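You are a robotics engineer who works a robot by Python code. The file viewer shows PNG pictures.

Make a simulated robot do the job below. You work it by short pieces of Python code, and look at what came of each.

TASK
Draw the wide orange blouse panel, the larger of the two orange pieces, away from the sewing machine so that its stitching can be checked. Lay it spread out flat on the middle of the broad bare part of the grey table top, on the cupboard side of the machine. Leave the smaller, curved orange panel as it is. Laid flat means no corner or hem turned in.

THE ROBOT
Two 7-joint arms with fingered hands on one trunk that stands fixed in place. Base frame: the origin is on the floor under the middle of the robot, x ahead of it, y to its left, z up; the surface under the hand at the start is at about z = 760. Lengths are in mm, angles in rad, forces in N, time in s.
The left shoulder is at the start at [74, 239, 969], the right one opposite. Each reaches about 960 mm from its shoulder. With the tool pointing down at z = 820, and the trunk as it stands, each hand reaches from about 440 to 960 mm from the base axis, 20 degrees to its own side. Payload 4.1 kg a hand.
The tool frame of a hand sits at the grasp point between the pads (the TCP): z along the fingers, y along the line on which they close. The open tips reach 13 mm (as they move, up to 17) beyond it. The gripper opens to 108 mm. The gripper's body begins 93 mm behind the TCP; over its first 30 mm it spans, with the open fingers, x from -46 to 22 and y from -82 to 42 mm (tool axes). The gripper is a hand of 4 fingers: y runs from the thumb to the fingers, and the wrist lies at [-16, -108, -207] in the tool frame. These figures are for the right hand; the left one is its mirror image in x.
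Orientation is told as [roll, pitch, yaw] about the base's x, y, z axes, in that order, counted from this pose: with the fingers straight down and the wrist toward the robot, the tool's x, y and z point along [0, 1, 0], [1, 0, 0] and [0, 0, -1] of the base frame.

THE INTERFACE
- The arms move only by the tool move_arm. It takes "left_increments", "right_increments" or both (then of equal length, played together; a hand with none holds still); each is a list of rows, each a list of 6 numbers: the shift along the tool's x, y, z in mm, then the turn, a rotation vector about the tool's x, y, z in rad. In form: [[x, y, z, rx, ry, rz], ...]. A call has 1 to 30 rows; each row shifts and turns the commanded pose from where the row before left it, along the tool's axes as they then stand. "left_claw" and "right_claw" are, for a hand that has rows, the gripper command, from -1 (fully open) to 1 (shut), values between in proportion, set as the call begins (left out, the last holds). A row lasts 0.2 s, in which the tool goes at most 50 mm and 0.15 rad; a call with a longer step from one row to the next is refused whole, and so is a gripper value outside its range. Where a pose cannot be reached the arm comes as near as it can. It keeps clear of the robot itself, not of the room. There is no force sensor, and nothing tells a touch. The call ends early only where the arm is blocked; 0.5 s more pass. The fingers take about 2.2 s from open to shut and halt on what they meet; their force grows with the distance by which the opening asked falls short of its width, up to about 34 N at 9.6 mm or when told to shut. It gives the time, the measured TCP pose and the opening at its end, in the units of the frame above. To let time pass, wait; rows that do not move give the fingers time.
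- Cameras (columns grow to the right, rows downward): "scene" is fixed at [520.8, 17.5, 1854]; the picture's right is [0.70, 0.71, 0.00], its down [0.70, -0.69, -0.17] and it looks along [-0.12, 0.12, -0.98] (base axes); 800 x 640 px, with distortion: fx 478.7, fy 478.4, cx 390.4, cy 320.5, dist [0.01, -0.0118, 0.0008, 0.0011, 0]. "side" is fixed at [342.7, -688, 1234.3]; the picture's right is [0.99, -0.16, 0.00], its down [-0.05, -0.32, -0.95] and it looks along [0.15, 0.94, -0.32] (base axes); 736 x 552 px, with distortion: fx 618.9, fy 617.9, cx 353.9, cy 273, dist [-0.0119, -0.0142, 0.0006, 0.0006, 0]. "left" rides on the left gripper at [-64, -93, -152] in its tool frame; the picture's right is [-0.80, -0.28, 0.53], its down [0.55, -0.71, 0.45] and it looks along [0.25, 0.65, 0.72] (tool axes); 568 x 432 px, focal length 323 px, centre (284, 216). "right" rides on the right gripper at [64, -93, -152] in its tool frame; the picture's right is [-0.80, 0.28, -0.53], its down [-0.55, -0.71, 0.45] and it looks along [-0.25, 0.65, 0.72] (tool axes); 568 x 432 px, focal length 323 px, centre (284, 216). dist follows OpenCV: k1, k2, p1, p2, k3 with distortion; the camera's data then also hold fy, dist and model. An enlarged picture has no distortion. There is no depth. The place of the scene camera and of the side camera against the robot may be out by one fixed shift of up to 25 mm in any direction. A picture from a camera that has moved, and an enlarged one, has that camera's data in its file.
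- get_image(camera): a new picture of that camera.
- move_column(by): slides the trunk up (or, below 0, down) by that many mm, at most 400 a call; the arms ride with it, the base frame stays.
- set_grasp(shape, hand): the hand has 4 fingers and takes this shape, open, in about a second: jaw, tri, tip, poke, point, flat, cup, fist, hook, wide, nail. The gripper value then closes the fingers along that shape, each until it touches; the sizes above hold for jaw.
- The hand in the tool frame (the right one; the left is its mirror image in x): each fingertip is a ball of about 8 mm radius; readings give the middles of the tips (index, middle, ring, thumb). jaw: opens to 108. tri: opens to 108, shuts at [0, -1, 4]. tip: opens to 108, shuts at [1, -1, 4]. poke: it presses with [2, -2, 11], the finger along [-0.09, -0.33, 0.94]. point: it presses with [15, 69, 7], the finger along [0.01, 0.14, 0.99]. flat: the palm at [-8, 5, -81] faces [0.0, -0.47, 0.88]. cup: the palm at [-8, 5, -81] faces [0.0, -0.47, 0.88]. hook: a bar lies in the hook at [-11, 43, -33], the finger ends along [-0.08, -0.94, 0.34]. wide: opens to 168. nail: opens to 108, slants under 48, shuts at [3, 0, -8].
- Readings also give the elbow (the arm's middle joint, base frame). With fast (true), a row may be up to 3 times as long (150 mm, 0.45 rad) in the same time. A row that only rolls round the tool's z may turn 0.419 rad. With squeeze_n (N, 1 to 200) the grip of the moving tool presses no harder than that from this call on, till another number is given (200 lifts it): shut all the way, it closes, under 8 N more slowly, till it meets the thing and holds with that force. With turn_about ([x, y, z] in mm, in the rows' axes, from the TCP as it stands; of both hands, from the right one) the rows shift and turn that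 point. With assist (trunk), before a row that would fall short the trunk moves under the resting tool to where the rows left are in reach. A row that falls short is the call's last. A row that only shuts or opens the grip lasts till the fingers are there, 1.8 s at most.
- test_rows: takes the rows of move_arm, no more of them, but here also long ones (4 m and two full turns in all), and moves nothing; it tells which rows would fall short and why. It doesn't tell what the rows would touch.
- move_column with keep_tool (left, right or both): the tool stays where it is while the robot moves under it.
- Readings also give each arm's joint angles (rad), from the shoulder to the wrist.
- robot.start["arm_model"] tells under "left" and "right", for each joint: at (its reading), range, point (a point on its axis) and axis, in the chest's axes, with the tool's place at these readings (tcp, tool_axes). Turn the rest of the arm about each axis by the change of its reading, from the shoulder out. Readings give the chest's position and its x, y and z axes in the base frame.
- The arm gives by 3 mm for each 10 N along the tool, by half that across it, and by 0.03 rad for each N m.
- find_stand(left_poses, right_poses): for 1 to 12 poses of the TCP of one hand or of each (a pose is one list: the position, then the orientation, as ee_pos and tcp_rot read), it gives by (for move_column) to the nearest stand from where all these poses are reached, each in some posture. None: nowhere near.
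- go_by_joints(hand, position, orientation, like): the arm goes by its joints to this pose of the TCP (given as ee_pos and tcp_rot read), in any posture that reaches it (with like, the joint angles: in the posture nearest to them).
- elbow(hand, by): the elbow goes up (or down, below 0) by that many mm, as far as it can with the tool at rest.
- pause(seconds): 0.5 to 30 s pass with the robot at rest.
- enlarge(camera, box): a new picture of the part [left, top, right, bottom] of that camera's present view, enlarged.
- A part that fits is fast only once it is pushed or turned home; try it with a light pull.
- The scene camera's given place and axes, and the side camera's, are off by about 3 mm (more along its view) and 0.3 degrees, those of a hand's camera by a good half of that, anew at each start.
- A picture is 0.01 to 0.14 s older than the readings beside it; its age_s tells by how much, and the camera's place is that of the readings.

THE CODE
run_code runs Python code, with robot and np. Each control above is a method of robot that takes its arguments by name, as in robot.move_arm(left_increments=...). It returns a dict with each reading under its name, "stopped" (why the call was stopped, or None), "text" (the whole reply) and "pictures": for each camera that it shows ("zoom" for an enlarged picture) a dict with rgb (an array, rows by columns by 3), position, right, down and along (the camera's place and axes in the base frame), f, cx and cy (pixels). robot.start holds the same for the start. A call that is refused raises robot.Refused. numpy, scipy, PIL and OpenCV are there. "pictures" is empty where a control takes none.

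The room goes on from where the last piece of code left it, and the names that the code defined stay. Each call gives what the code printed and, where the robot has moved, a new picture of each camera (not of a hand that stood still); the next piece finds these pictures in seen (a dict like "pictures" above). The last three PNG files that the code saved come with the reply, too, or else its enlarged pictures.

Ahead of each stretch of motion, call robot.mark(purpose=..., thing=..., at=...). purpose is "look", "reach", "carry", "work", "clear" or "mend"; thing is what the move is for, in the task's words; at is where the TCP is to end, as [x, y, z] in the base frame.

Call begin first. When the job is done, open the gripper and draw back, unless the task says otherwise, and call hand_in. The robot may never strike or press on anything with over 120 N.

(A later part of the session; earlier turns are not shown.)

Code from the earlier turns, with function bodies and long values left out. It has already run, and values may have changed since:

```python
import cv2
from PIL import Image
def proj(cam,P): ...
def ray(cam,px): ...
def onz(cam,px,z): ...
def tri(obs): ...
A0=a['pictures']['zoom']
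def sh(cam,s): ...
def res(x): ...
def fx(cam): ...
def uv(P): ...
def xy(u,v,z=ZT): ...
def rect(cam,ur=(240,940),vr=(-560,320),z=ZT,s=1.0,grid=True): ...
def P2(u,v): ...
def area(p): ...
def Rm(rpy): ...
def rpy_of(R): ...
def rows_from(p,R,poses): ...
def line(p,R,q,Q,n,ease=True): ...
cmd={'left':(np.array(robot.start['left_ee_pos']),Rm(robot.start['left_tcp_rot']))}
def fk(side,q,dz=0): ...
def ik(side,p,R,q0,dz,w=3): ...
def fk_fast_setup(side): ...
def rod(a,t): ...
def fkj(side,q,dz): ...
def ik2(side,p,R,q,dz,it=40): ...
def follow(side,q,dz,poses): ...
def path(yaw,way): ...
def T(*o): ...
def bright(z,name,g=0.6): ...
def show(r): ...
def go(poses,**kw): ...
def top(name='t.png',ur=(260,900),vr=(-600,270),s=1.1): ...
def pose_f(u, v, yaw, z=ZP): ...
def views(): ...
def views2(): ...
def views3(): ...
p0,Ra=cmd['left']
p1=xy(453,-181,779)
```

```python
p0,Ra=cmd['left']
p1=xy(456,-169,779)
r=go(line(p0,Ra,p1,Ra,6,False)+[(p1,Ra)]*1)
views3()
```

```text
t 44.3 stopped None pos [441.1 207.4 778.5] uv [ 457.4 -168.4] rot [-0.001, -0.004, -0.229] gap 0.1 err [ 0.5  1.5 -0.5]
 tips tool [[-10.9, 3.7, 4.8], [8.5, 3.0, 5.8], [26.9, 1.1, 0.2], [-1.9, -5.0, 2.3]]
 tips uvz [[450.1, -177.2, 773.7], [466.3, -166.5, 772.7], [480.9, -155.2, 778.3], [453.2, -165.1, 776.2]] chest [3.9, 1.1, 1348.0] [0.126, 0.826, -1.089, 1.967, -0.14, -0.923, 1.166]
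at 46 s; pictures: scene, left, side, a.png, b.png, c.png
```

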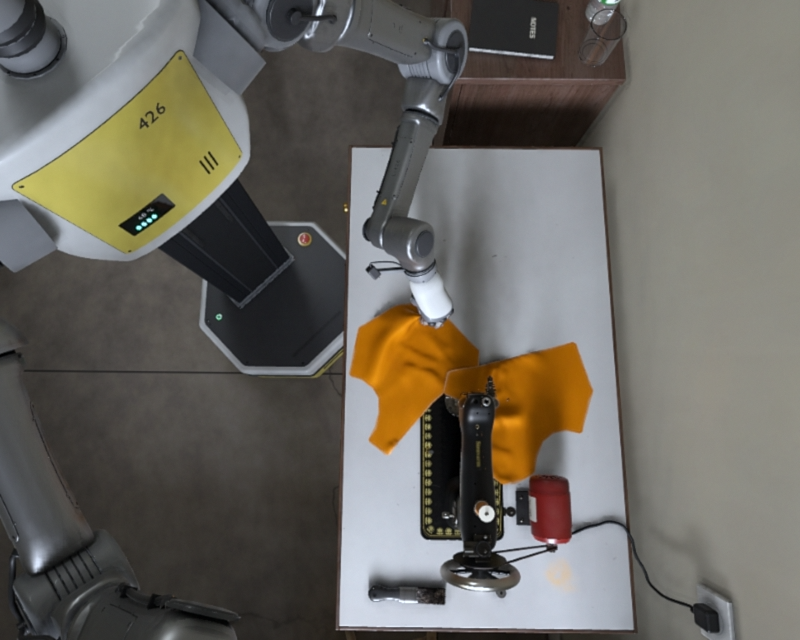

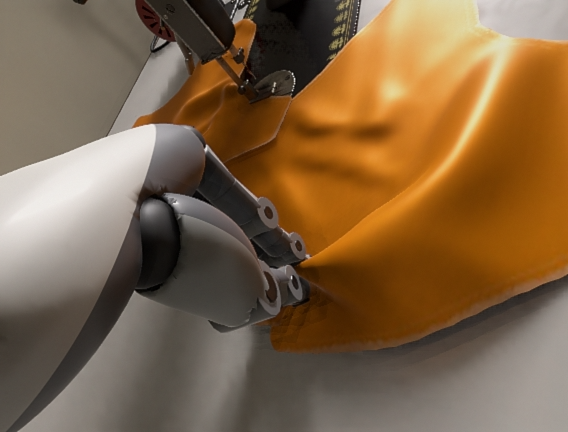

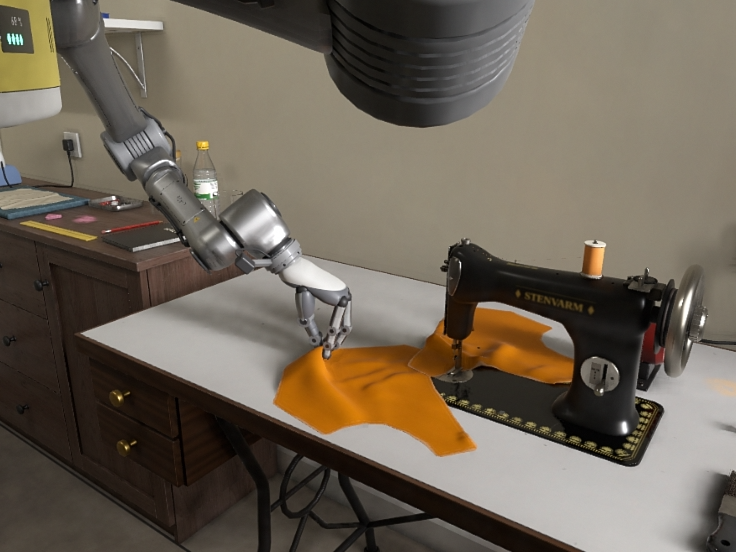

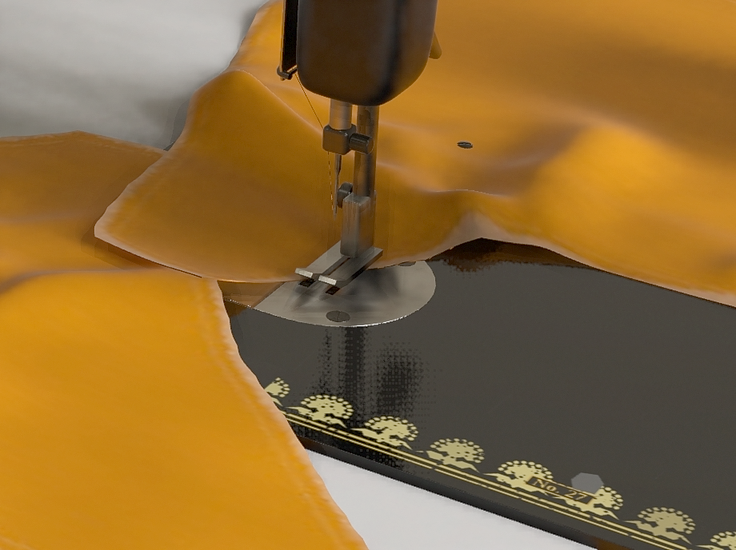

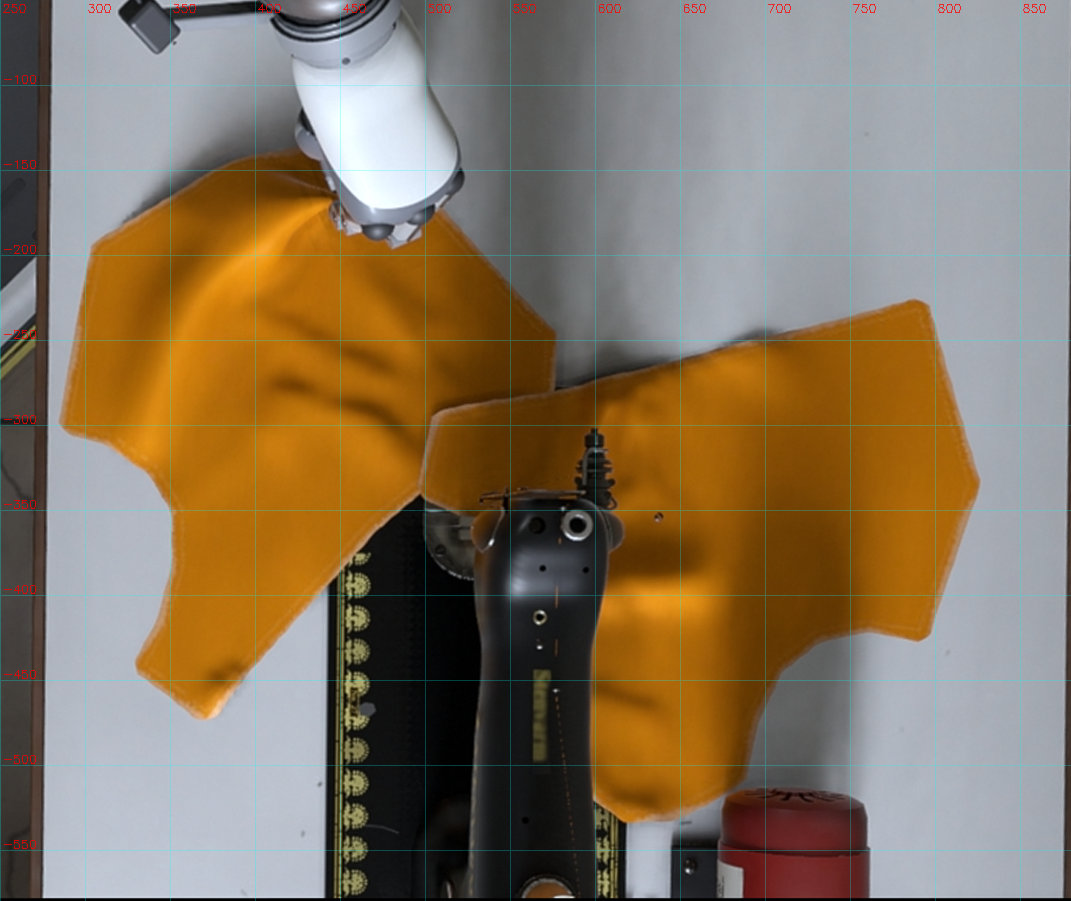

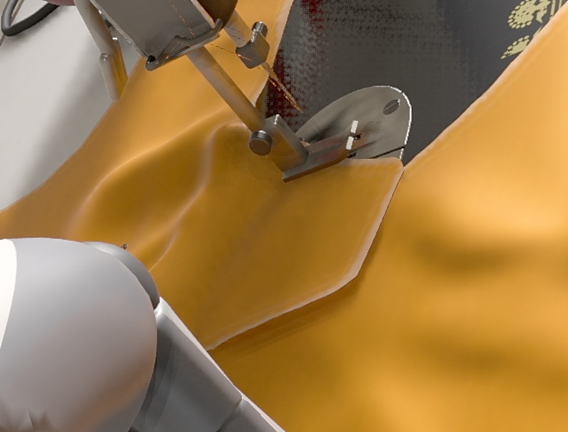

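```python
robot.mark(purpose='carry',thing='wide orange blouse panel',at=[float(x) for x in xy(610,110,776).round()])
p0,Ra=cmd['left']
p1=xy(452,-142,778)
r=go(line(p0,Ra,p1,Ra,6))
views3()
```

```text
t 47.4 stopped None pos [419.5 222.3 776.7] uv [ 452.9 -142.5] rot [-0.001, -0.006, -0.229] gap 0.1 err [ 1.   0.2 -1.3]
 tips tool [[-10.9, 3.7, 4.8], [8.5, 3.0, 5.8], [26.9, 1.1, 0.2], [-1.9, -5.0, 2.3]]
 tips uvz [[445.5, -151.4, 771.9], [461.7, -140.7, 770.9], [476.4, -129.4, 776.5], [448.6, -139.3, 774.4]] chest [4.4, 0.3, 1348.6] [0.072, 0.873, -1.087, 1.993, -0.185, -0.89, 1.196]
at 49 s; pictures: scene, left, side, a.png, b.png, c.png
```

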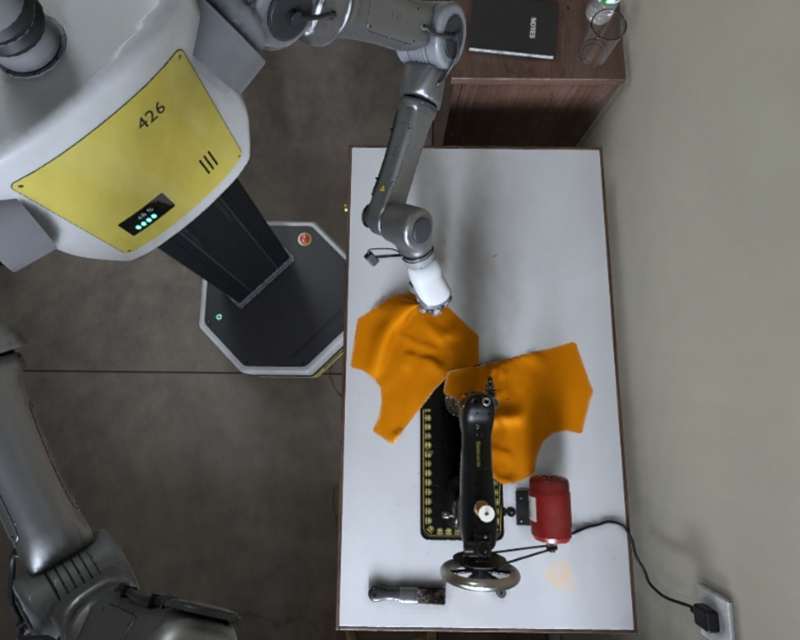

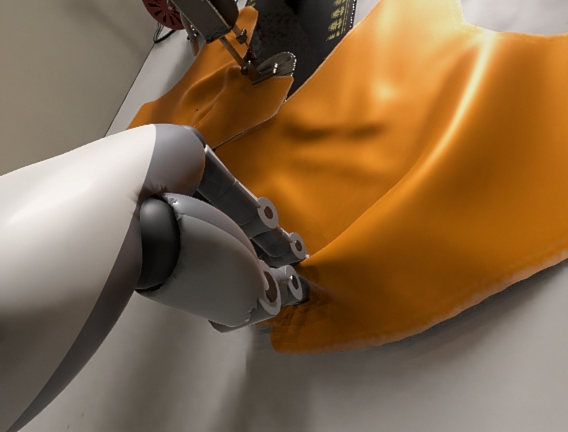

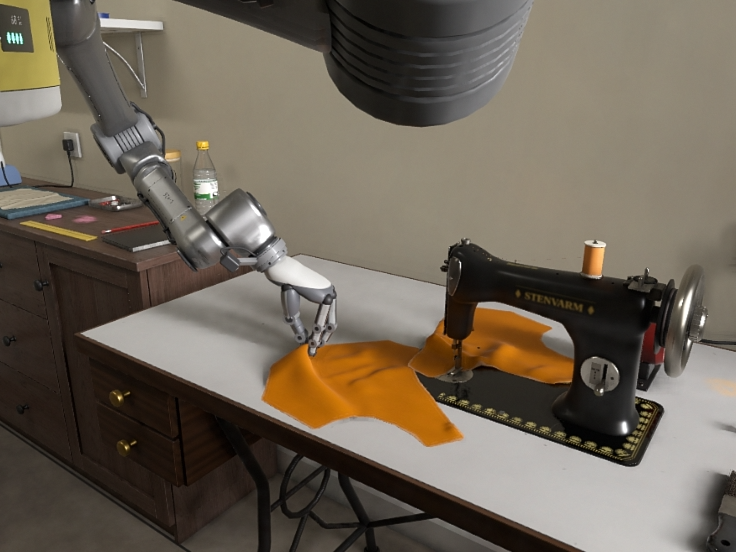

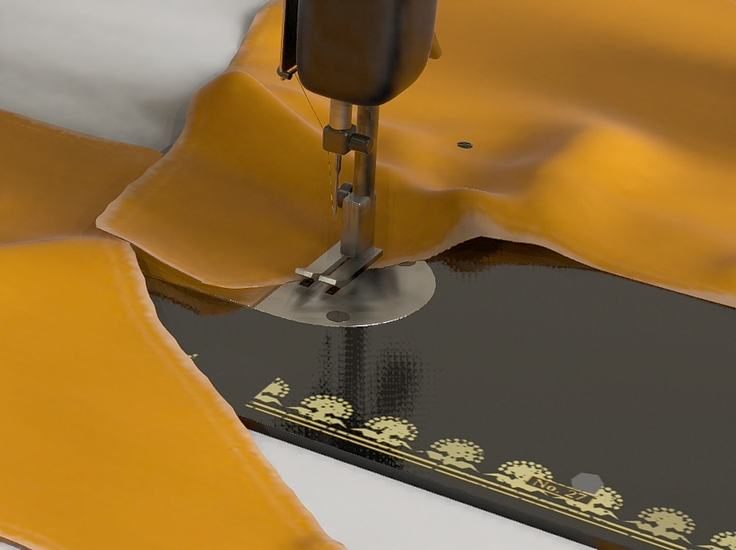

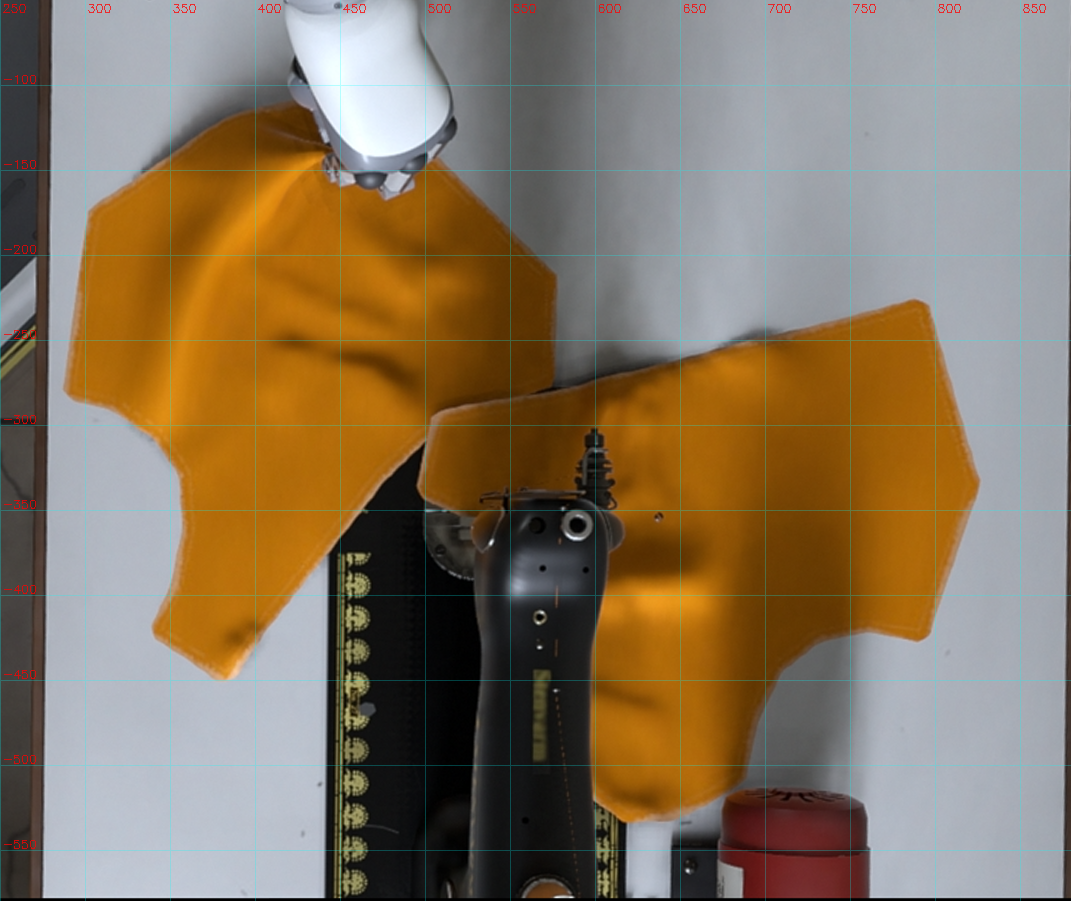

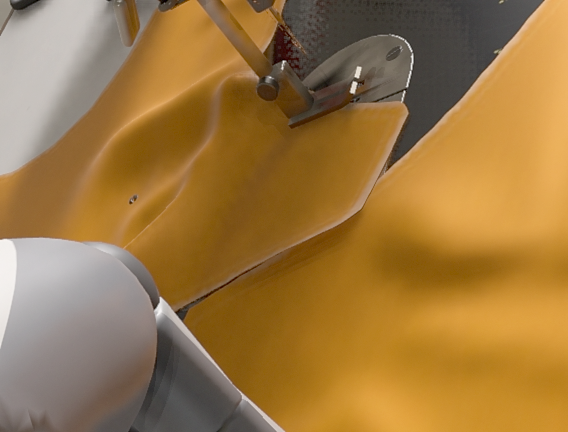

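```python
Pb=np.array([(452,-142),(452,-55),(545,-45),(632,52)],float)
tt=np.linspace(0,1,400)[:,None];B=(1-tt)**3*Pb[0]+3*(1-tt)**2*tt*Pb[1]+3*(1-tt)*tt**2*Pb[2]+tt**3*Pb[3]
s=np.r_[0,np.cumsum(np.linalg.norm(np.diff(B,axis=0),axis=1))];print(s[-1])
n=24;t=np.arange(1,n+1)/n;t=0.4*t+0.6*(3*t*t-2*t**3)
ps=[]
for k in t*s[-1]:
    u_=np.interp(k,s,B[:,0]);v_=np.interp(k,s,B[:,1]);w=np.clip((k-45)/(s[-1]-75),0,1)
    ps.append((xy(u_,v_,779),Rm([0,-0.004,-0.23-0.36*w])))
print(robot.test_rows(left_increments=rows_from(*cmd['left'],ps))['text'])
robot.mark(purpose='carry',thing='wide orange blouse panel',at=[float(x) for x in xy(632,52,779).round()])
r=go(ps)
z=top('b.png')
z=robot.enlarge(camera='side',box=[120,230,480,430])['pictures']['zoom'];bright(z,'a.png',0.8)
```

```text
273.4874125132599
every row is in reach
left fingertips at the last pose, as now bent (base frame): [[406.0, 475.0, 773.0], [415.0, 492.0, 773.0], [423.0, 508.0, 777.0], [402.0, 488.0, 775.0]]
t 58.7 stopped None pos [408.1 485.4 777.9] uv [632.2  50.4] rot [-0.002, -0.007, -0.586] gap 0.1 err [ 1.3 -1.  -1.1]
 tips tool [[-10.9, 3.7, 4.8], [8.5, 3.0, 5.8], [26.9, 1.1, 0.2], [-1.9, -5.0, 2.3]]
 tips uvz [[622.2, 44.6, 773.1], [641.1, 49.0, 772.1], [658.8, 54.4, 777.7], [629.3, 54.9, 775.6]] chest [4.6, 0.8, 1347.9] [0.044, 1.337, -1.066, 1.607, -0.023, 0.098, 1.0]
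at 59 s; pictures: scene, left, side, b.png, a.png
```

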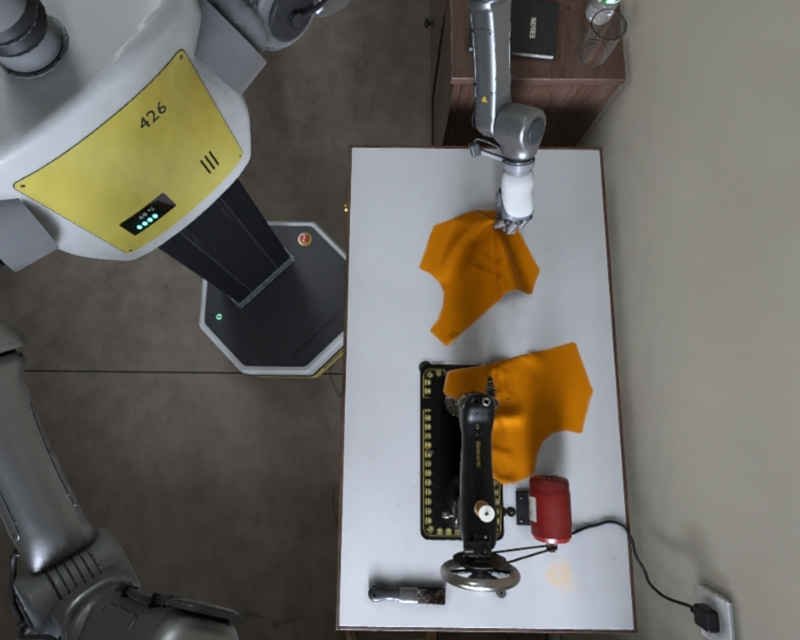

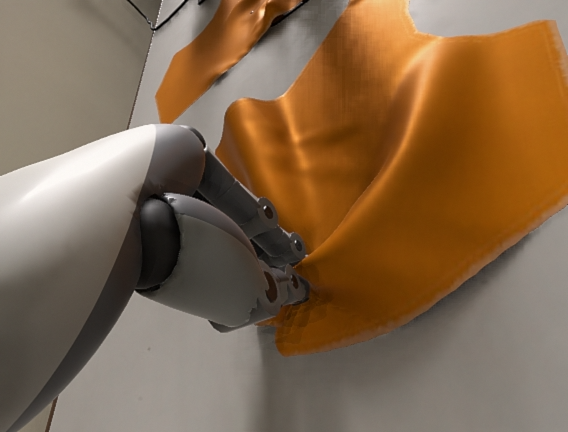

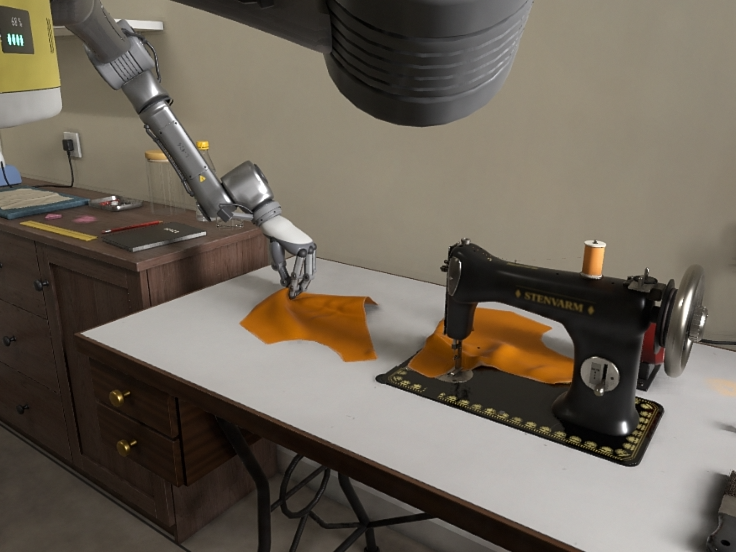

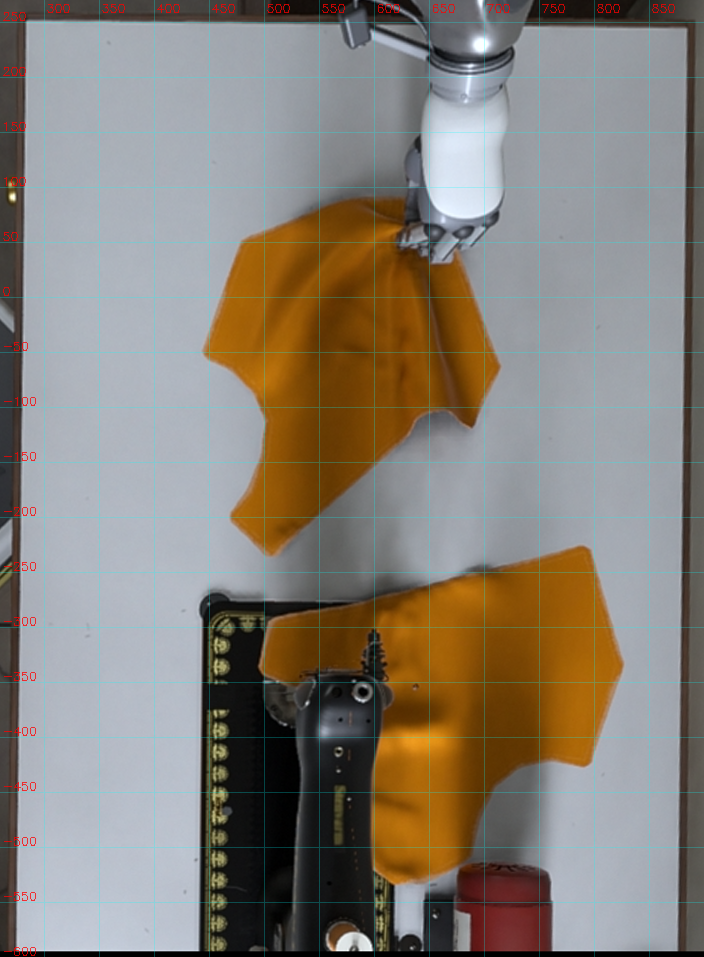

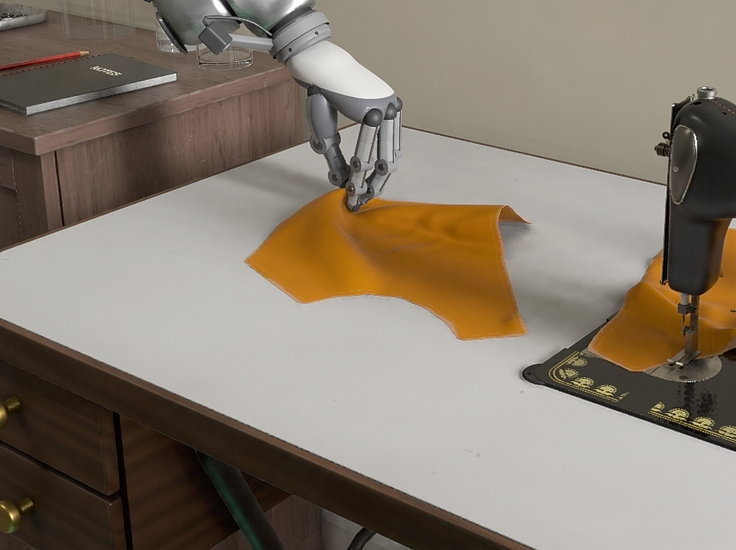

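```python
def cloth(z,vr=(-270,250)):
    im=rect(fx(z),ur=(270,890),vr=vr,s=1,z=762,grid=False);hsv=cv2.cvtColor(im,cv2.COLOR_RGB2HSV)
    m=((hsv[...,0]>8)&(hsv[...,0]<24)&(hsv[...,1]>130)&(hsv[...,2]>60)).astype(np.uint8)
    n,lab,st,ce=cv2.connectedComponentsWithStats(m);k=1+np.argmax(st[1:,4])
    print('area',st[k,4],'centroid',(270+ce[k,0]).round(),(vr[1]-ce[k,1]).round(),'u',270+st[k,0],270+st[k,0]+st[k,2],'v',vr[1]-st[k,1]-st[k,3],vr[1]-st[k,1])
cloth(top('b.png'))
robot.mark(purpose='carry',thing='wide orange blouse panel',at=[float(x) for x in xy(628,86,776).round()])
r=go(line(*cmd['left'],xy(628,86,777.5),Rm([0,-0.004,-0.42]),6))
cloth(top('b.png'))
z=robot.enlarge(camera='side',box=[200,240,420,380])['pictures']['zoom'];bright(z,'a.png',0.8)
```

```text
area 54308 centroid 581.0 -51.0 u 446 741 v -234 90
t 62.0 stopped None pos [380.4 506.9 776.2] uv [628.   85.2] rot [-0.001, -0.01, -0.425] gap 0.1 err [ 0.6 -0.6 -1.3]
 tips tool [[-10.8, 4.9, 4.2], [8.5, 3.0, 5.8], [26.9, 1.1, 0.2], [-1.9, -5.0, 2.3]]
 tips uvz [[619.6, 76.8, 772.1], [637.0, 85.3, 770.4], [653.6, 93.5, 776.0], [624.5, 89.2, 773.9]] chest [4.2, 0.8, 1348.0] [-0.175, 1.304, -0.838, 1.651, -0.005, 0.009, 1.007]
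area 54511 centroid 583.0 -21.0 u 448 742 v -209 122
at 63 s; pictures: scene, left, side, b.png, a.png
```

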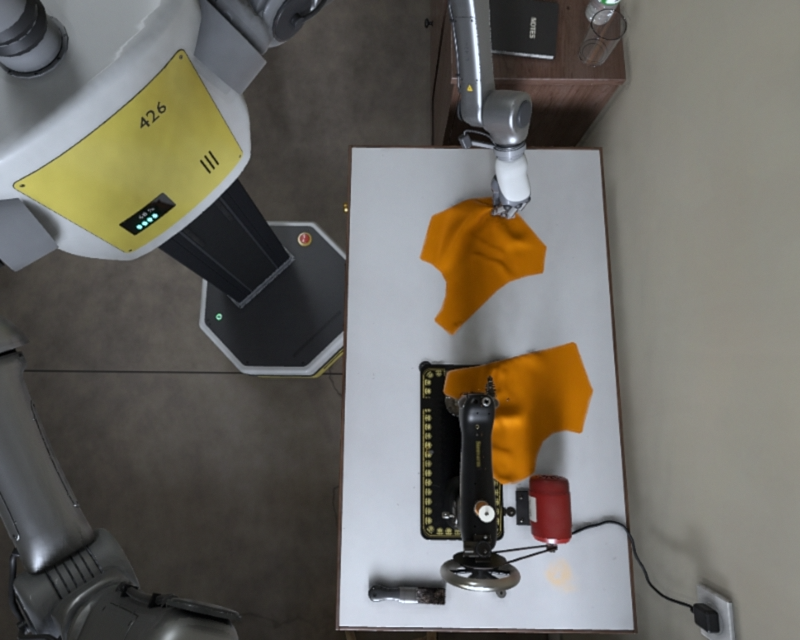

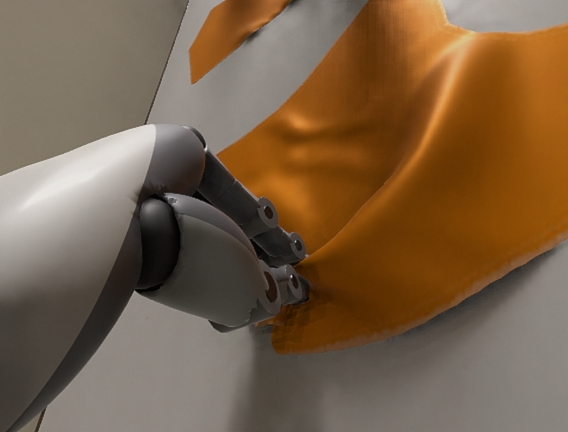

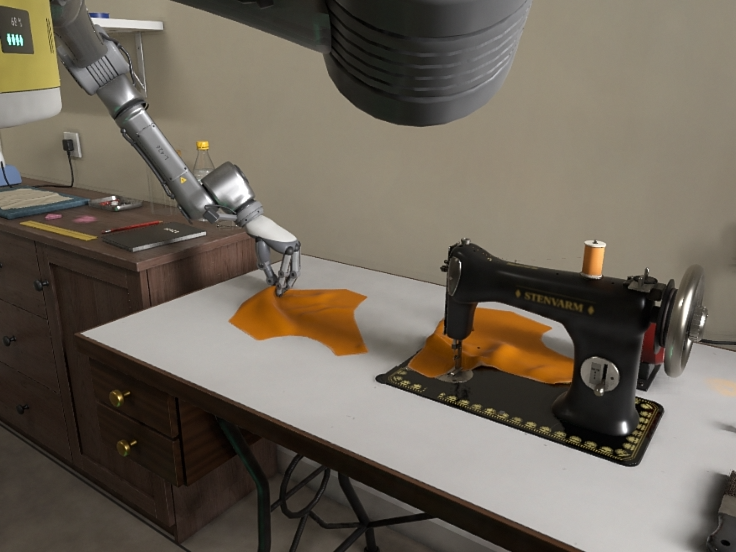

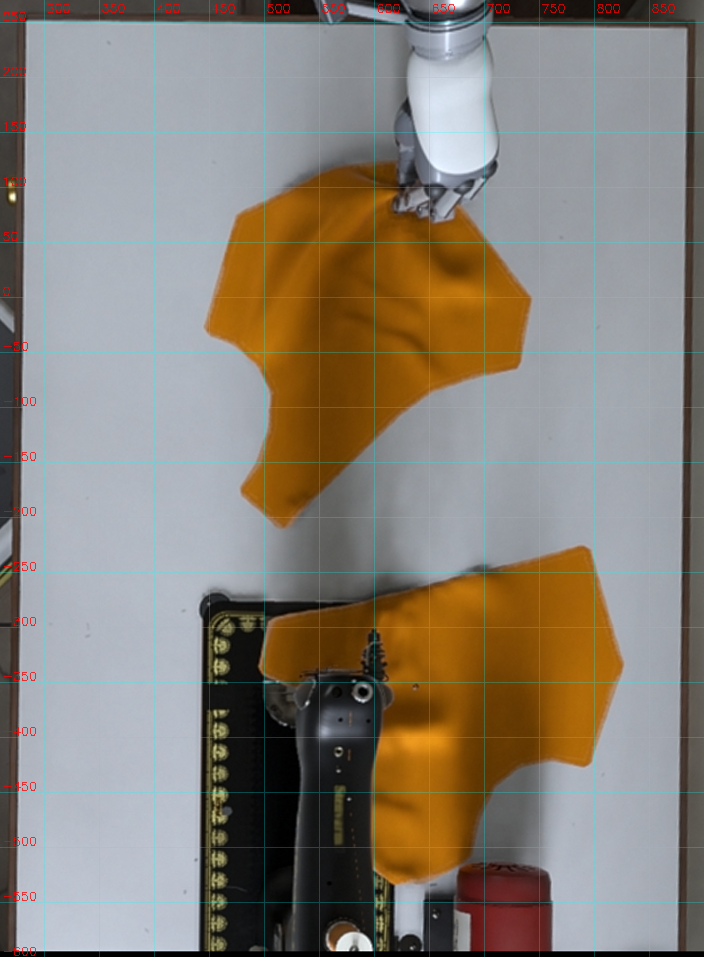

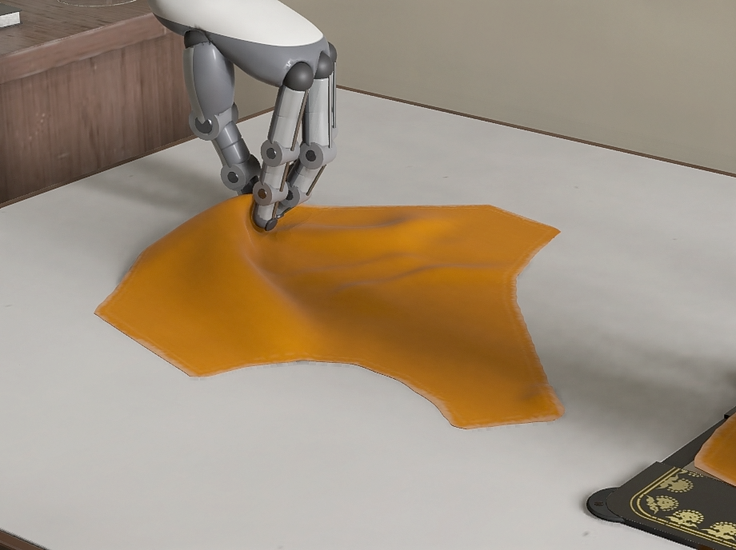

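```python
p0,Ra=cmd['left'];d=Ra[:,1].copy();d[2]=0
p1=p0.copy();p1[2]=772.0;p2=p1-27*d
robot.mark(purpose='work',thing='wide orange blouse panel',at=[float(x) for x in p2.round()])
r=go(line(p0,Ra,p1,Ra,2))
r=go(line(p1,Ra,p2,Ra,6,False)+[(p2,Ra)],left_claw=0.0)
cloth(top('b.png'))
z=robot.enlarge(camera='side',box=[200,240,420,380])['pictures']['zoom'];bright(z,'a.png',0.8)
```

```text
t 63.7 stopped None pos [380.9 508.2 774. ] uv [629.3  85.7] rot [0.002, -0.009, -0.424] gap 0.1 err [1.1 0.7 2. ]
 tips tool [[-12.1, 4.6, 5.0], [8.5, 3.0, 5.8], [26.9, 1.1, 0.2], [-1.9, -5.0, 2.3]]
 tips uvz [[619.6, 77.2, 769.0], [638.3, 85.8, 768.2], [654.9, 94.1, 773.9], [625.8, 89.8, 771.7]] chest [3.4, 1.0, 1347.5] [-0.171, 1.295, -0.84, 1.641, -0.007, 0.012, 1.002]
t 65.7 stopped None pos [357.1 518.5 771.8] uv [619.9 109.9] rot [-0.002, -0.008, -0.423] gap 49.4 err [ 1.9  0.  -0.2]
 tips tool [[-10.1, 34.4, 4.4], [10.6, 33.9, 3.5], [27.8, 33.9, 1.9], [2.2, -30.3, 3.1]]
 tips uvz [[622.4, 74.1, 767.7], [641.7, 81.8, 768.6], [657.8, 87.8, 770.1], [611.4, 139.1, 768.5]] chest [3.8, 1.3, 1347.4] [-0.265, 1.292, -0.764, 1.642, -0.017, 0.044, 0.976]
area 58881 centroid 579.0 -7.0 u 443 742 v -200 177
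at 66 s; pictures: scene, left, side, b.png, a.png
```

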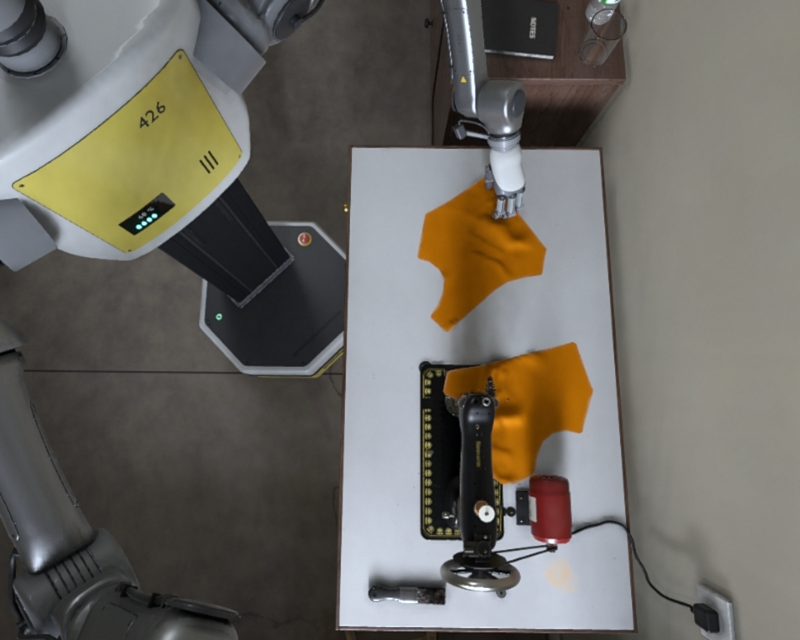

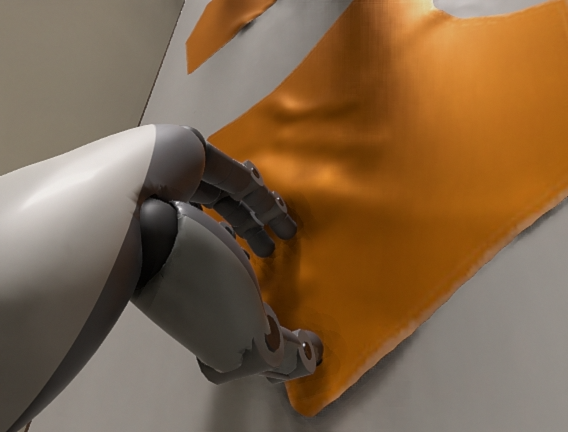

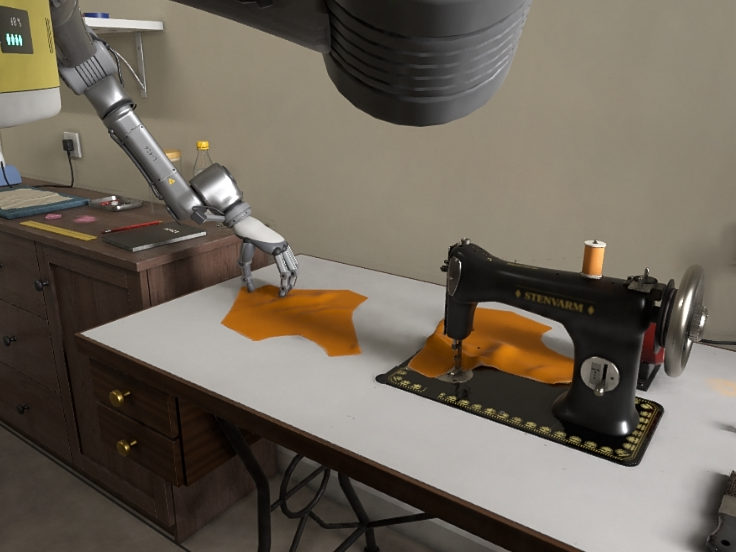

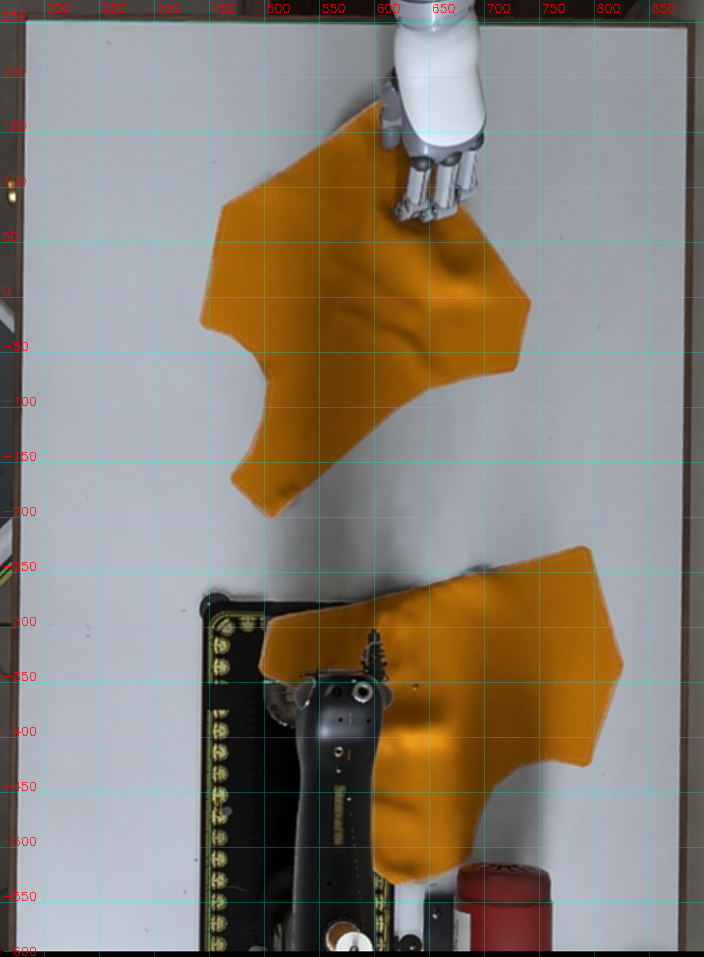

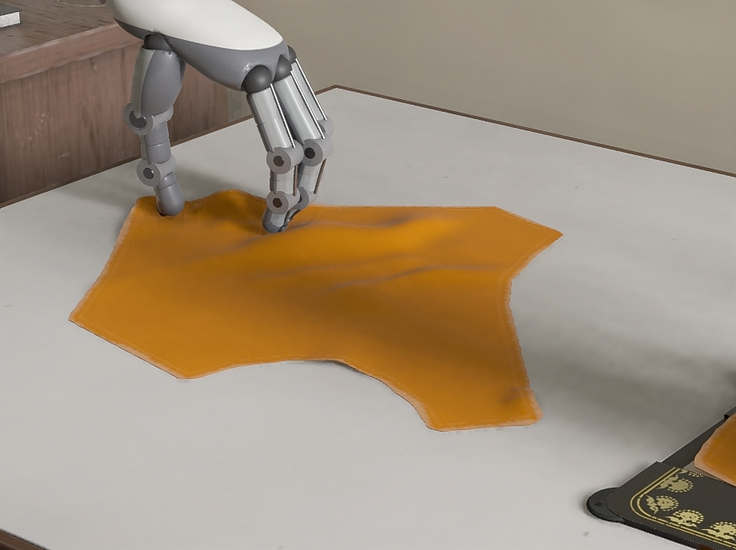

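```python
A1=robot.enlarge(camera='scene',box=[335,295,615,519])['pictures']['zoom']
kw=dict(ur=(470,860),vr=(-580,-200),s=2.4,z=766,grid=False)
i0=rect(fx(A0),**kw);i1=rect(fx(A1),**kw)
def om(im):
    hsv=cv2.cvtColor(im,cv2.COLOR_RGB2HSV);return ((hsv[...,0]>8)&(hsv[...,0]<24)&(hsv[...,1]>120)&(hsv[...,2]>60)).astype(np.uint8)
cs,_=cv2.findContours(om(i1),cv2.RETR_EXTERNAL,cv2.CHAIN_APPROX_NONE)
o=i0.copy();cv2.drawContours(o,[c for c in cs if len(c)>300],-1,(0,255,255),1);Image.fromarray(o).save('a.png');Image.fromarray(i1).save('b.png')
```

```text
at 66 s; pictures: a.png, b.png
```

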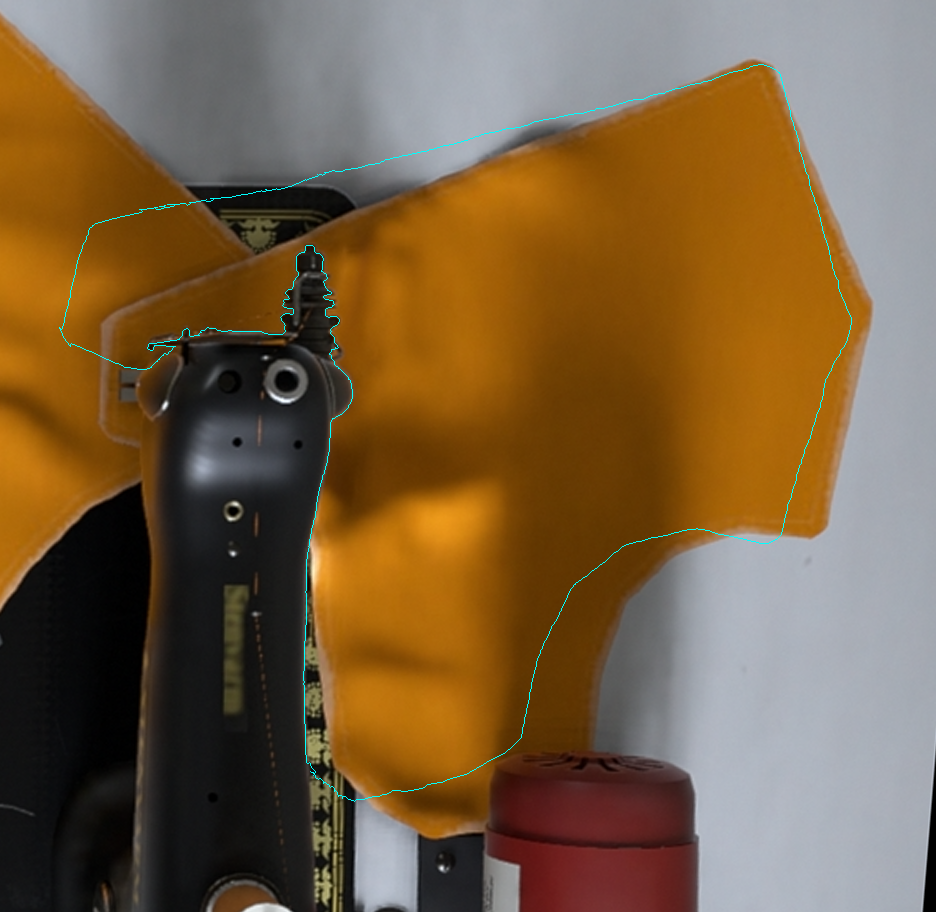

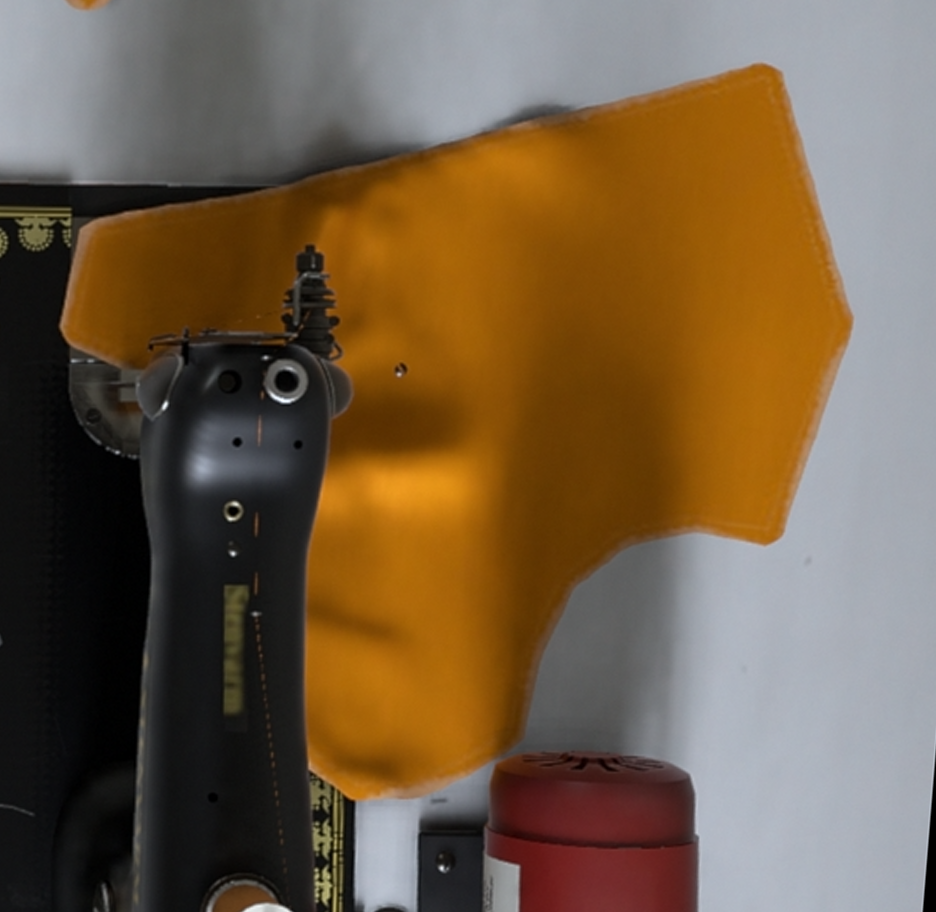

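```python
p0,Ra=cmd['left'];p1=p0+[0,0,22];p2=xy(560,150,960);Rb=Rm([0,0,-0.1])
print(robot.test_rows(left_increments=rows_from(p0,Ra,[(p1,Ra)]+line(p1,Ra,p2,Rb,7)))['text'])
robot.mark(purpose='clear',thing='wide orange blouse panel',at=[float(x) for x in p2.round()])
r=go([(p0+[0,0,6],Ra),(p1,Ra)])
r=go(line(p1,Ra,p2,Rb,7),left_claw=-1.0)
zt=robot.enlarge(camera='scene',box=[345,140,615,356])['pictures']['zoom']
cloth(zt,vr=(-220,250));Image.fromarray(rect(fx(zt),ur=(270,900),vr=(-240,270),s=1.7)).save('b.png')
z=robot.enlarge(camera='side',box=[205,255,385,375])['pictures']['zoom'];bright(z,'a.png',0.8)
```

```text
every row is in reach
left fingertips at the last pose, as now bent (base frame): [[323.0, 491.0, 955.0], [322.0, 511.0, 955.0], [325.0, 528.0, 958.0], [251.0, 512.0, 956.0]]
t 67.1 stopped None pos [356.7 518.5 792.7] uv [619.6 110.2] rot [0.0, -0.006, -0.422] gap 54.7 err [ 1.5  0.  -1.3]
 tips tool [[-9.3, 35.3, 5.2], [10.3, 34.1, 4.6], [28.7, 35.3, 1.2], [3.0, -35.8, 2.6]]
 tips uvz [[623.2, 73.9, 787.7], [641.2, 81.8, 788.3], [658.9, 87.1, 791.7], [609.9, 144.8, 789.9]] chest [3.7, 1.5, 1347.3] [-0.29, 1.342, -0.742, 1.702, -0.01, 0.026, 0.995]
t 69.1 stopped None pos [288.7 504.6 958.4] uv [562.  148.9] rot [-0.003, -0.001, -0.097] gap 105.6 err [ 2.2  0.6 -1.6]
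 tips tool [[-9.3, 59.9, 3.3], [10.3, 61.1, 4.1], [28.6, 61.7, 0.4], [6.5, -60.5, 2.1]]
 tips uvz [[592.5, 96.5, 955.2], [608.5, 107.9, 954.3], [623.1, 119.0, 958.0], [528.9, 199.9, 956.2]] chest [3.9, 2.1, 1348.8] [-1.15, 1.456, 0.105, 2.236, -0.037, -0.288, 1.279]
area 63265 centroid 582.0 -1.0 u 443 743 v -203 180
at 69 s; pictures: scene, left, side, b.png, a.png
```

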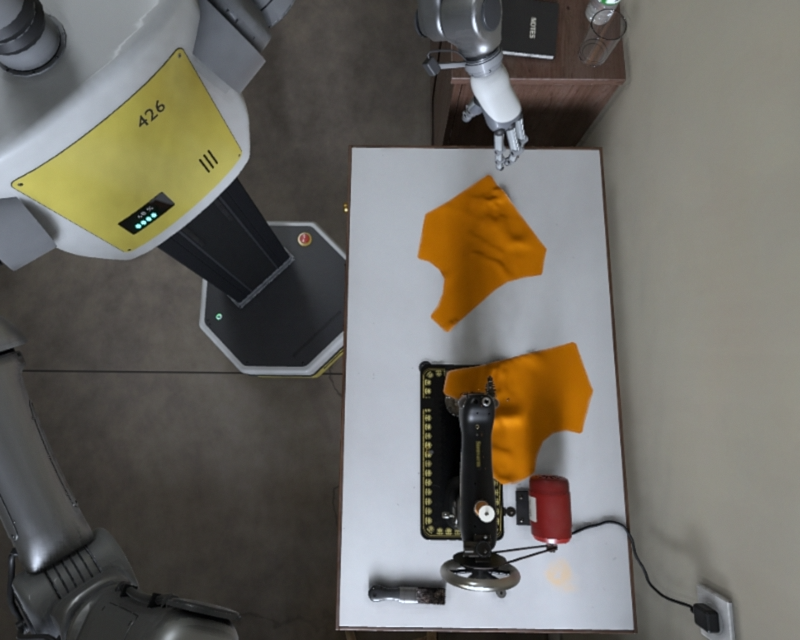

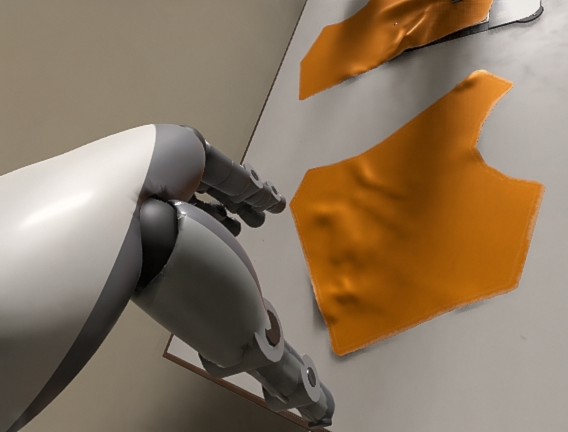

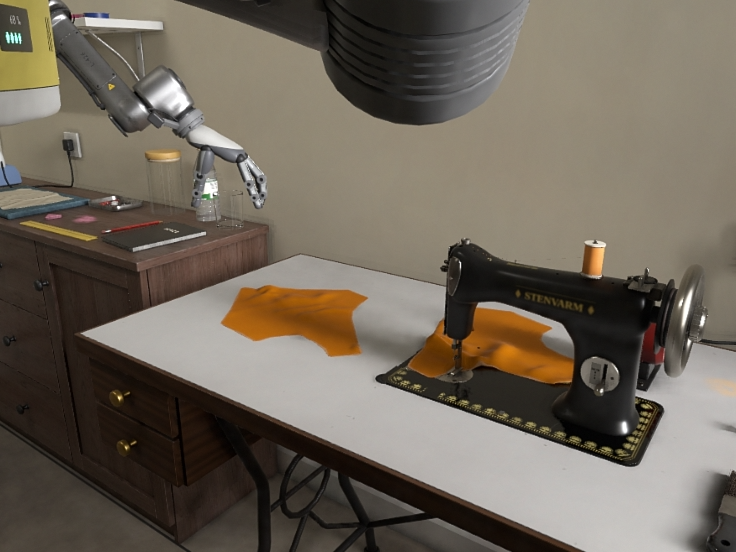

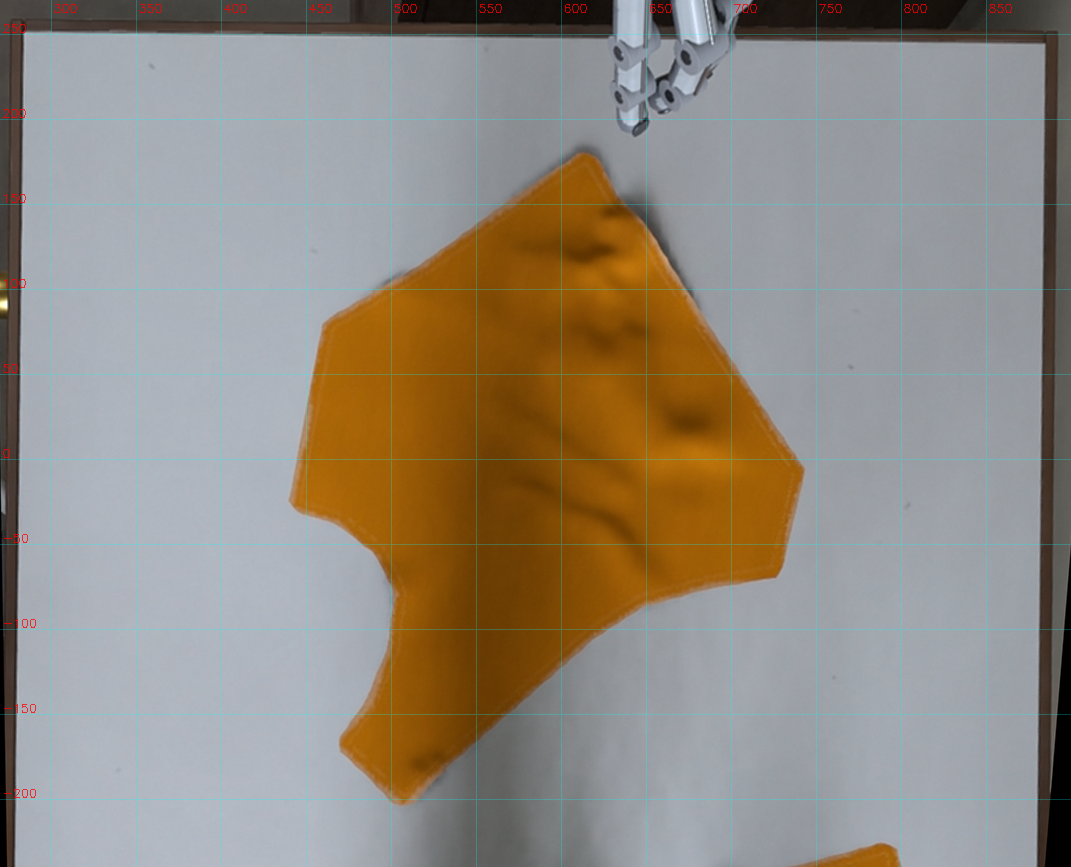

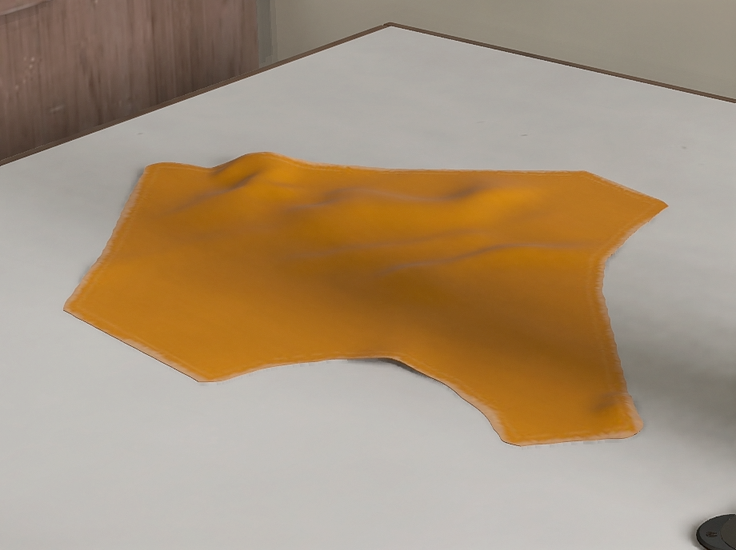

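```python
zs=robot.enlarge(camera='side',box=[230,272,320,322])['pictures']['zoom'];bright(zs,'a.png',0.8)
zl=robot.enlarge(camera='left',box=[270,230,430,370])['pictures']['zoom'];bright(zl,'b.png',0.8)
zc=robot.enlarge(camera='scene',box=[460,165,560,245])['pictures']['zoom'];bright(zc,'c.png',0.8)
```

```text
at 69 s; pictures: a.png, b.png, c.png
```

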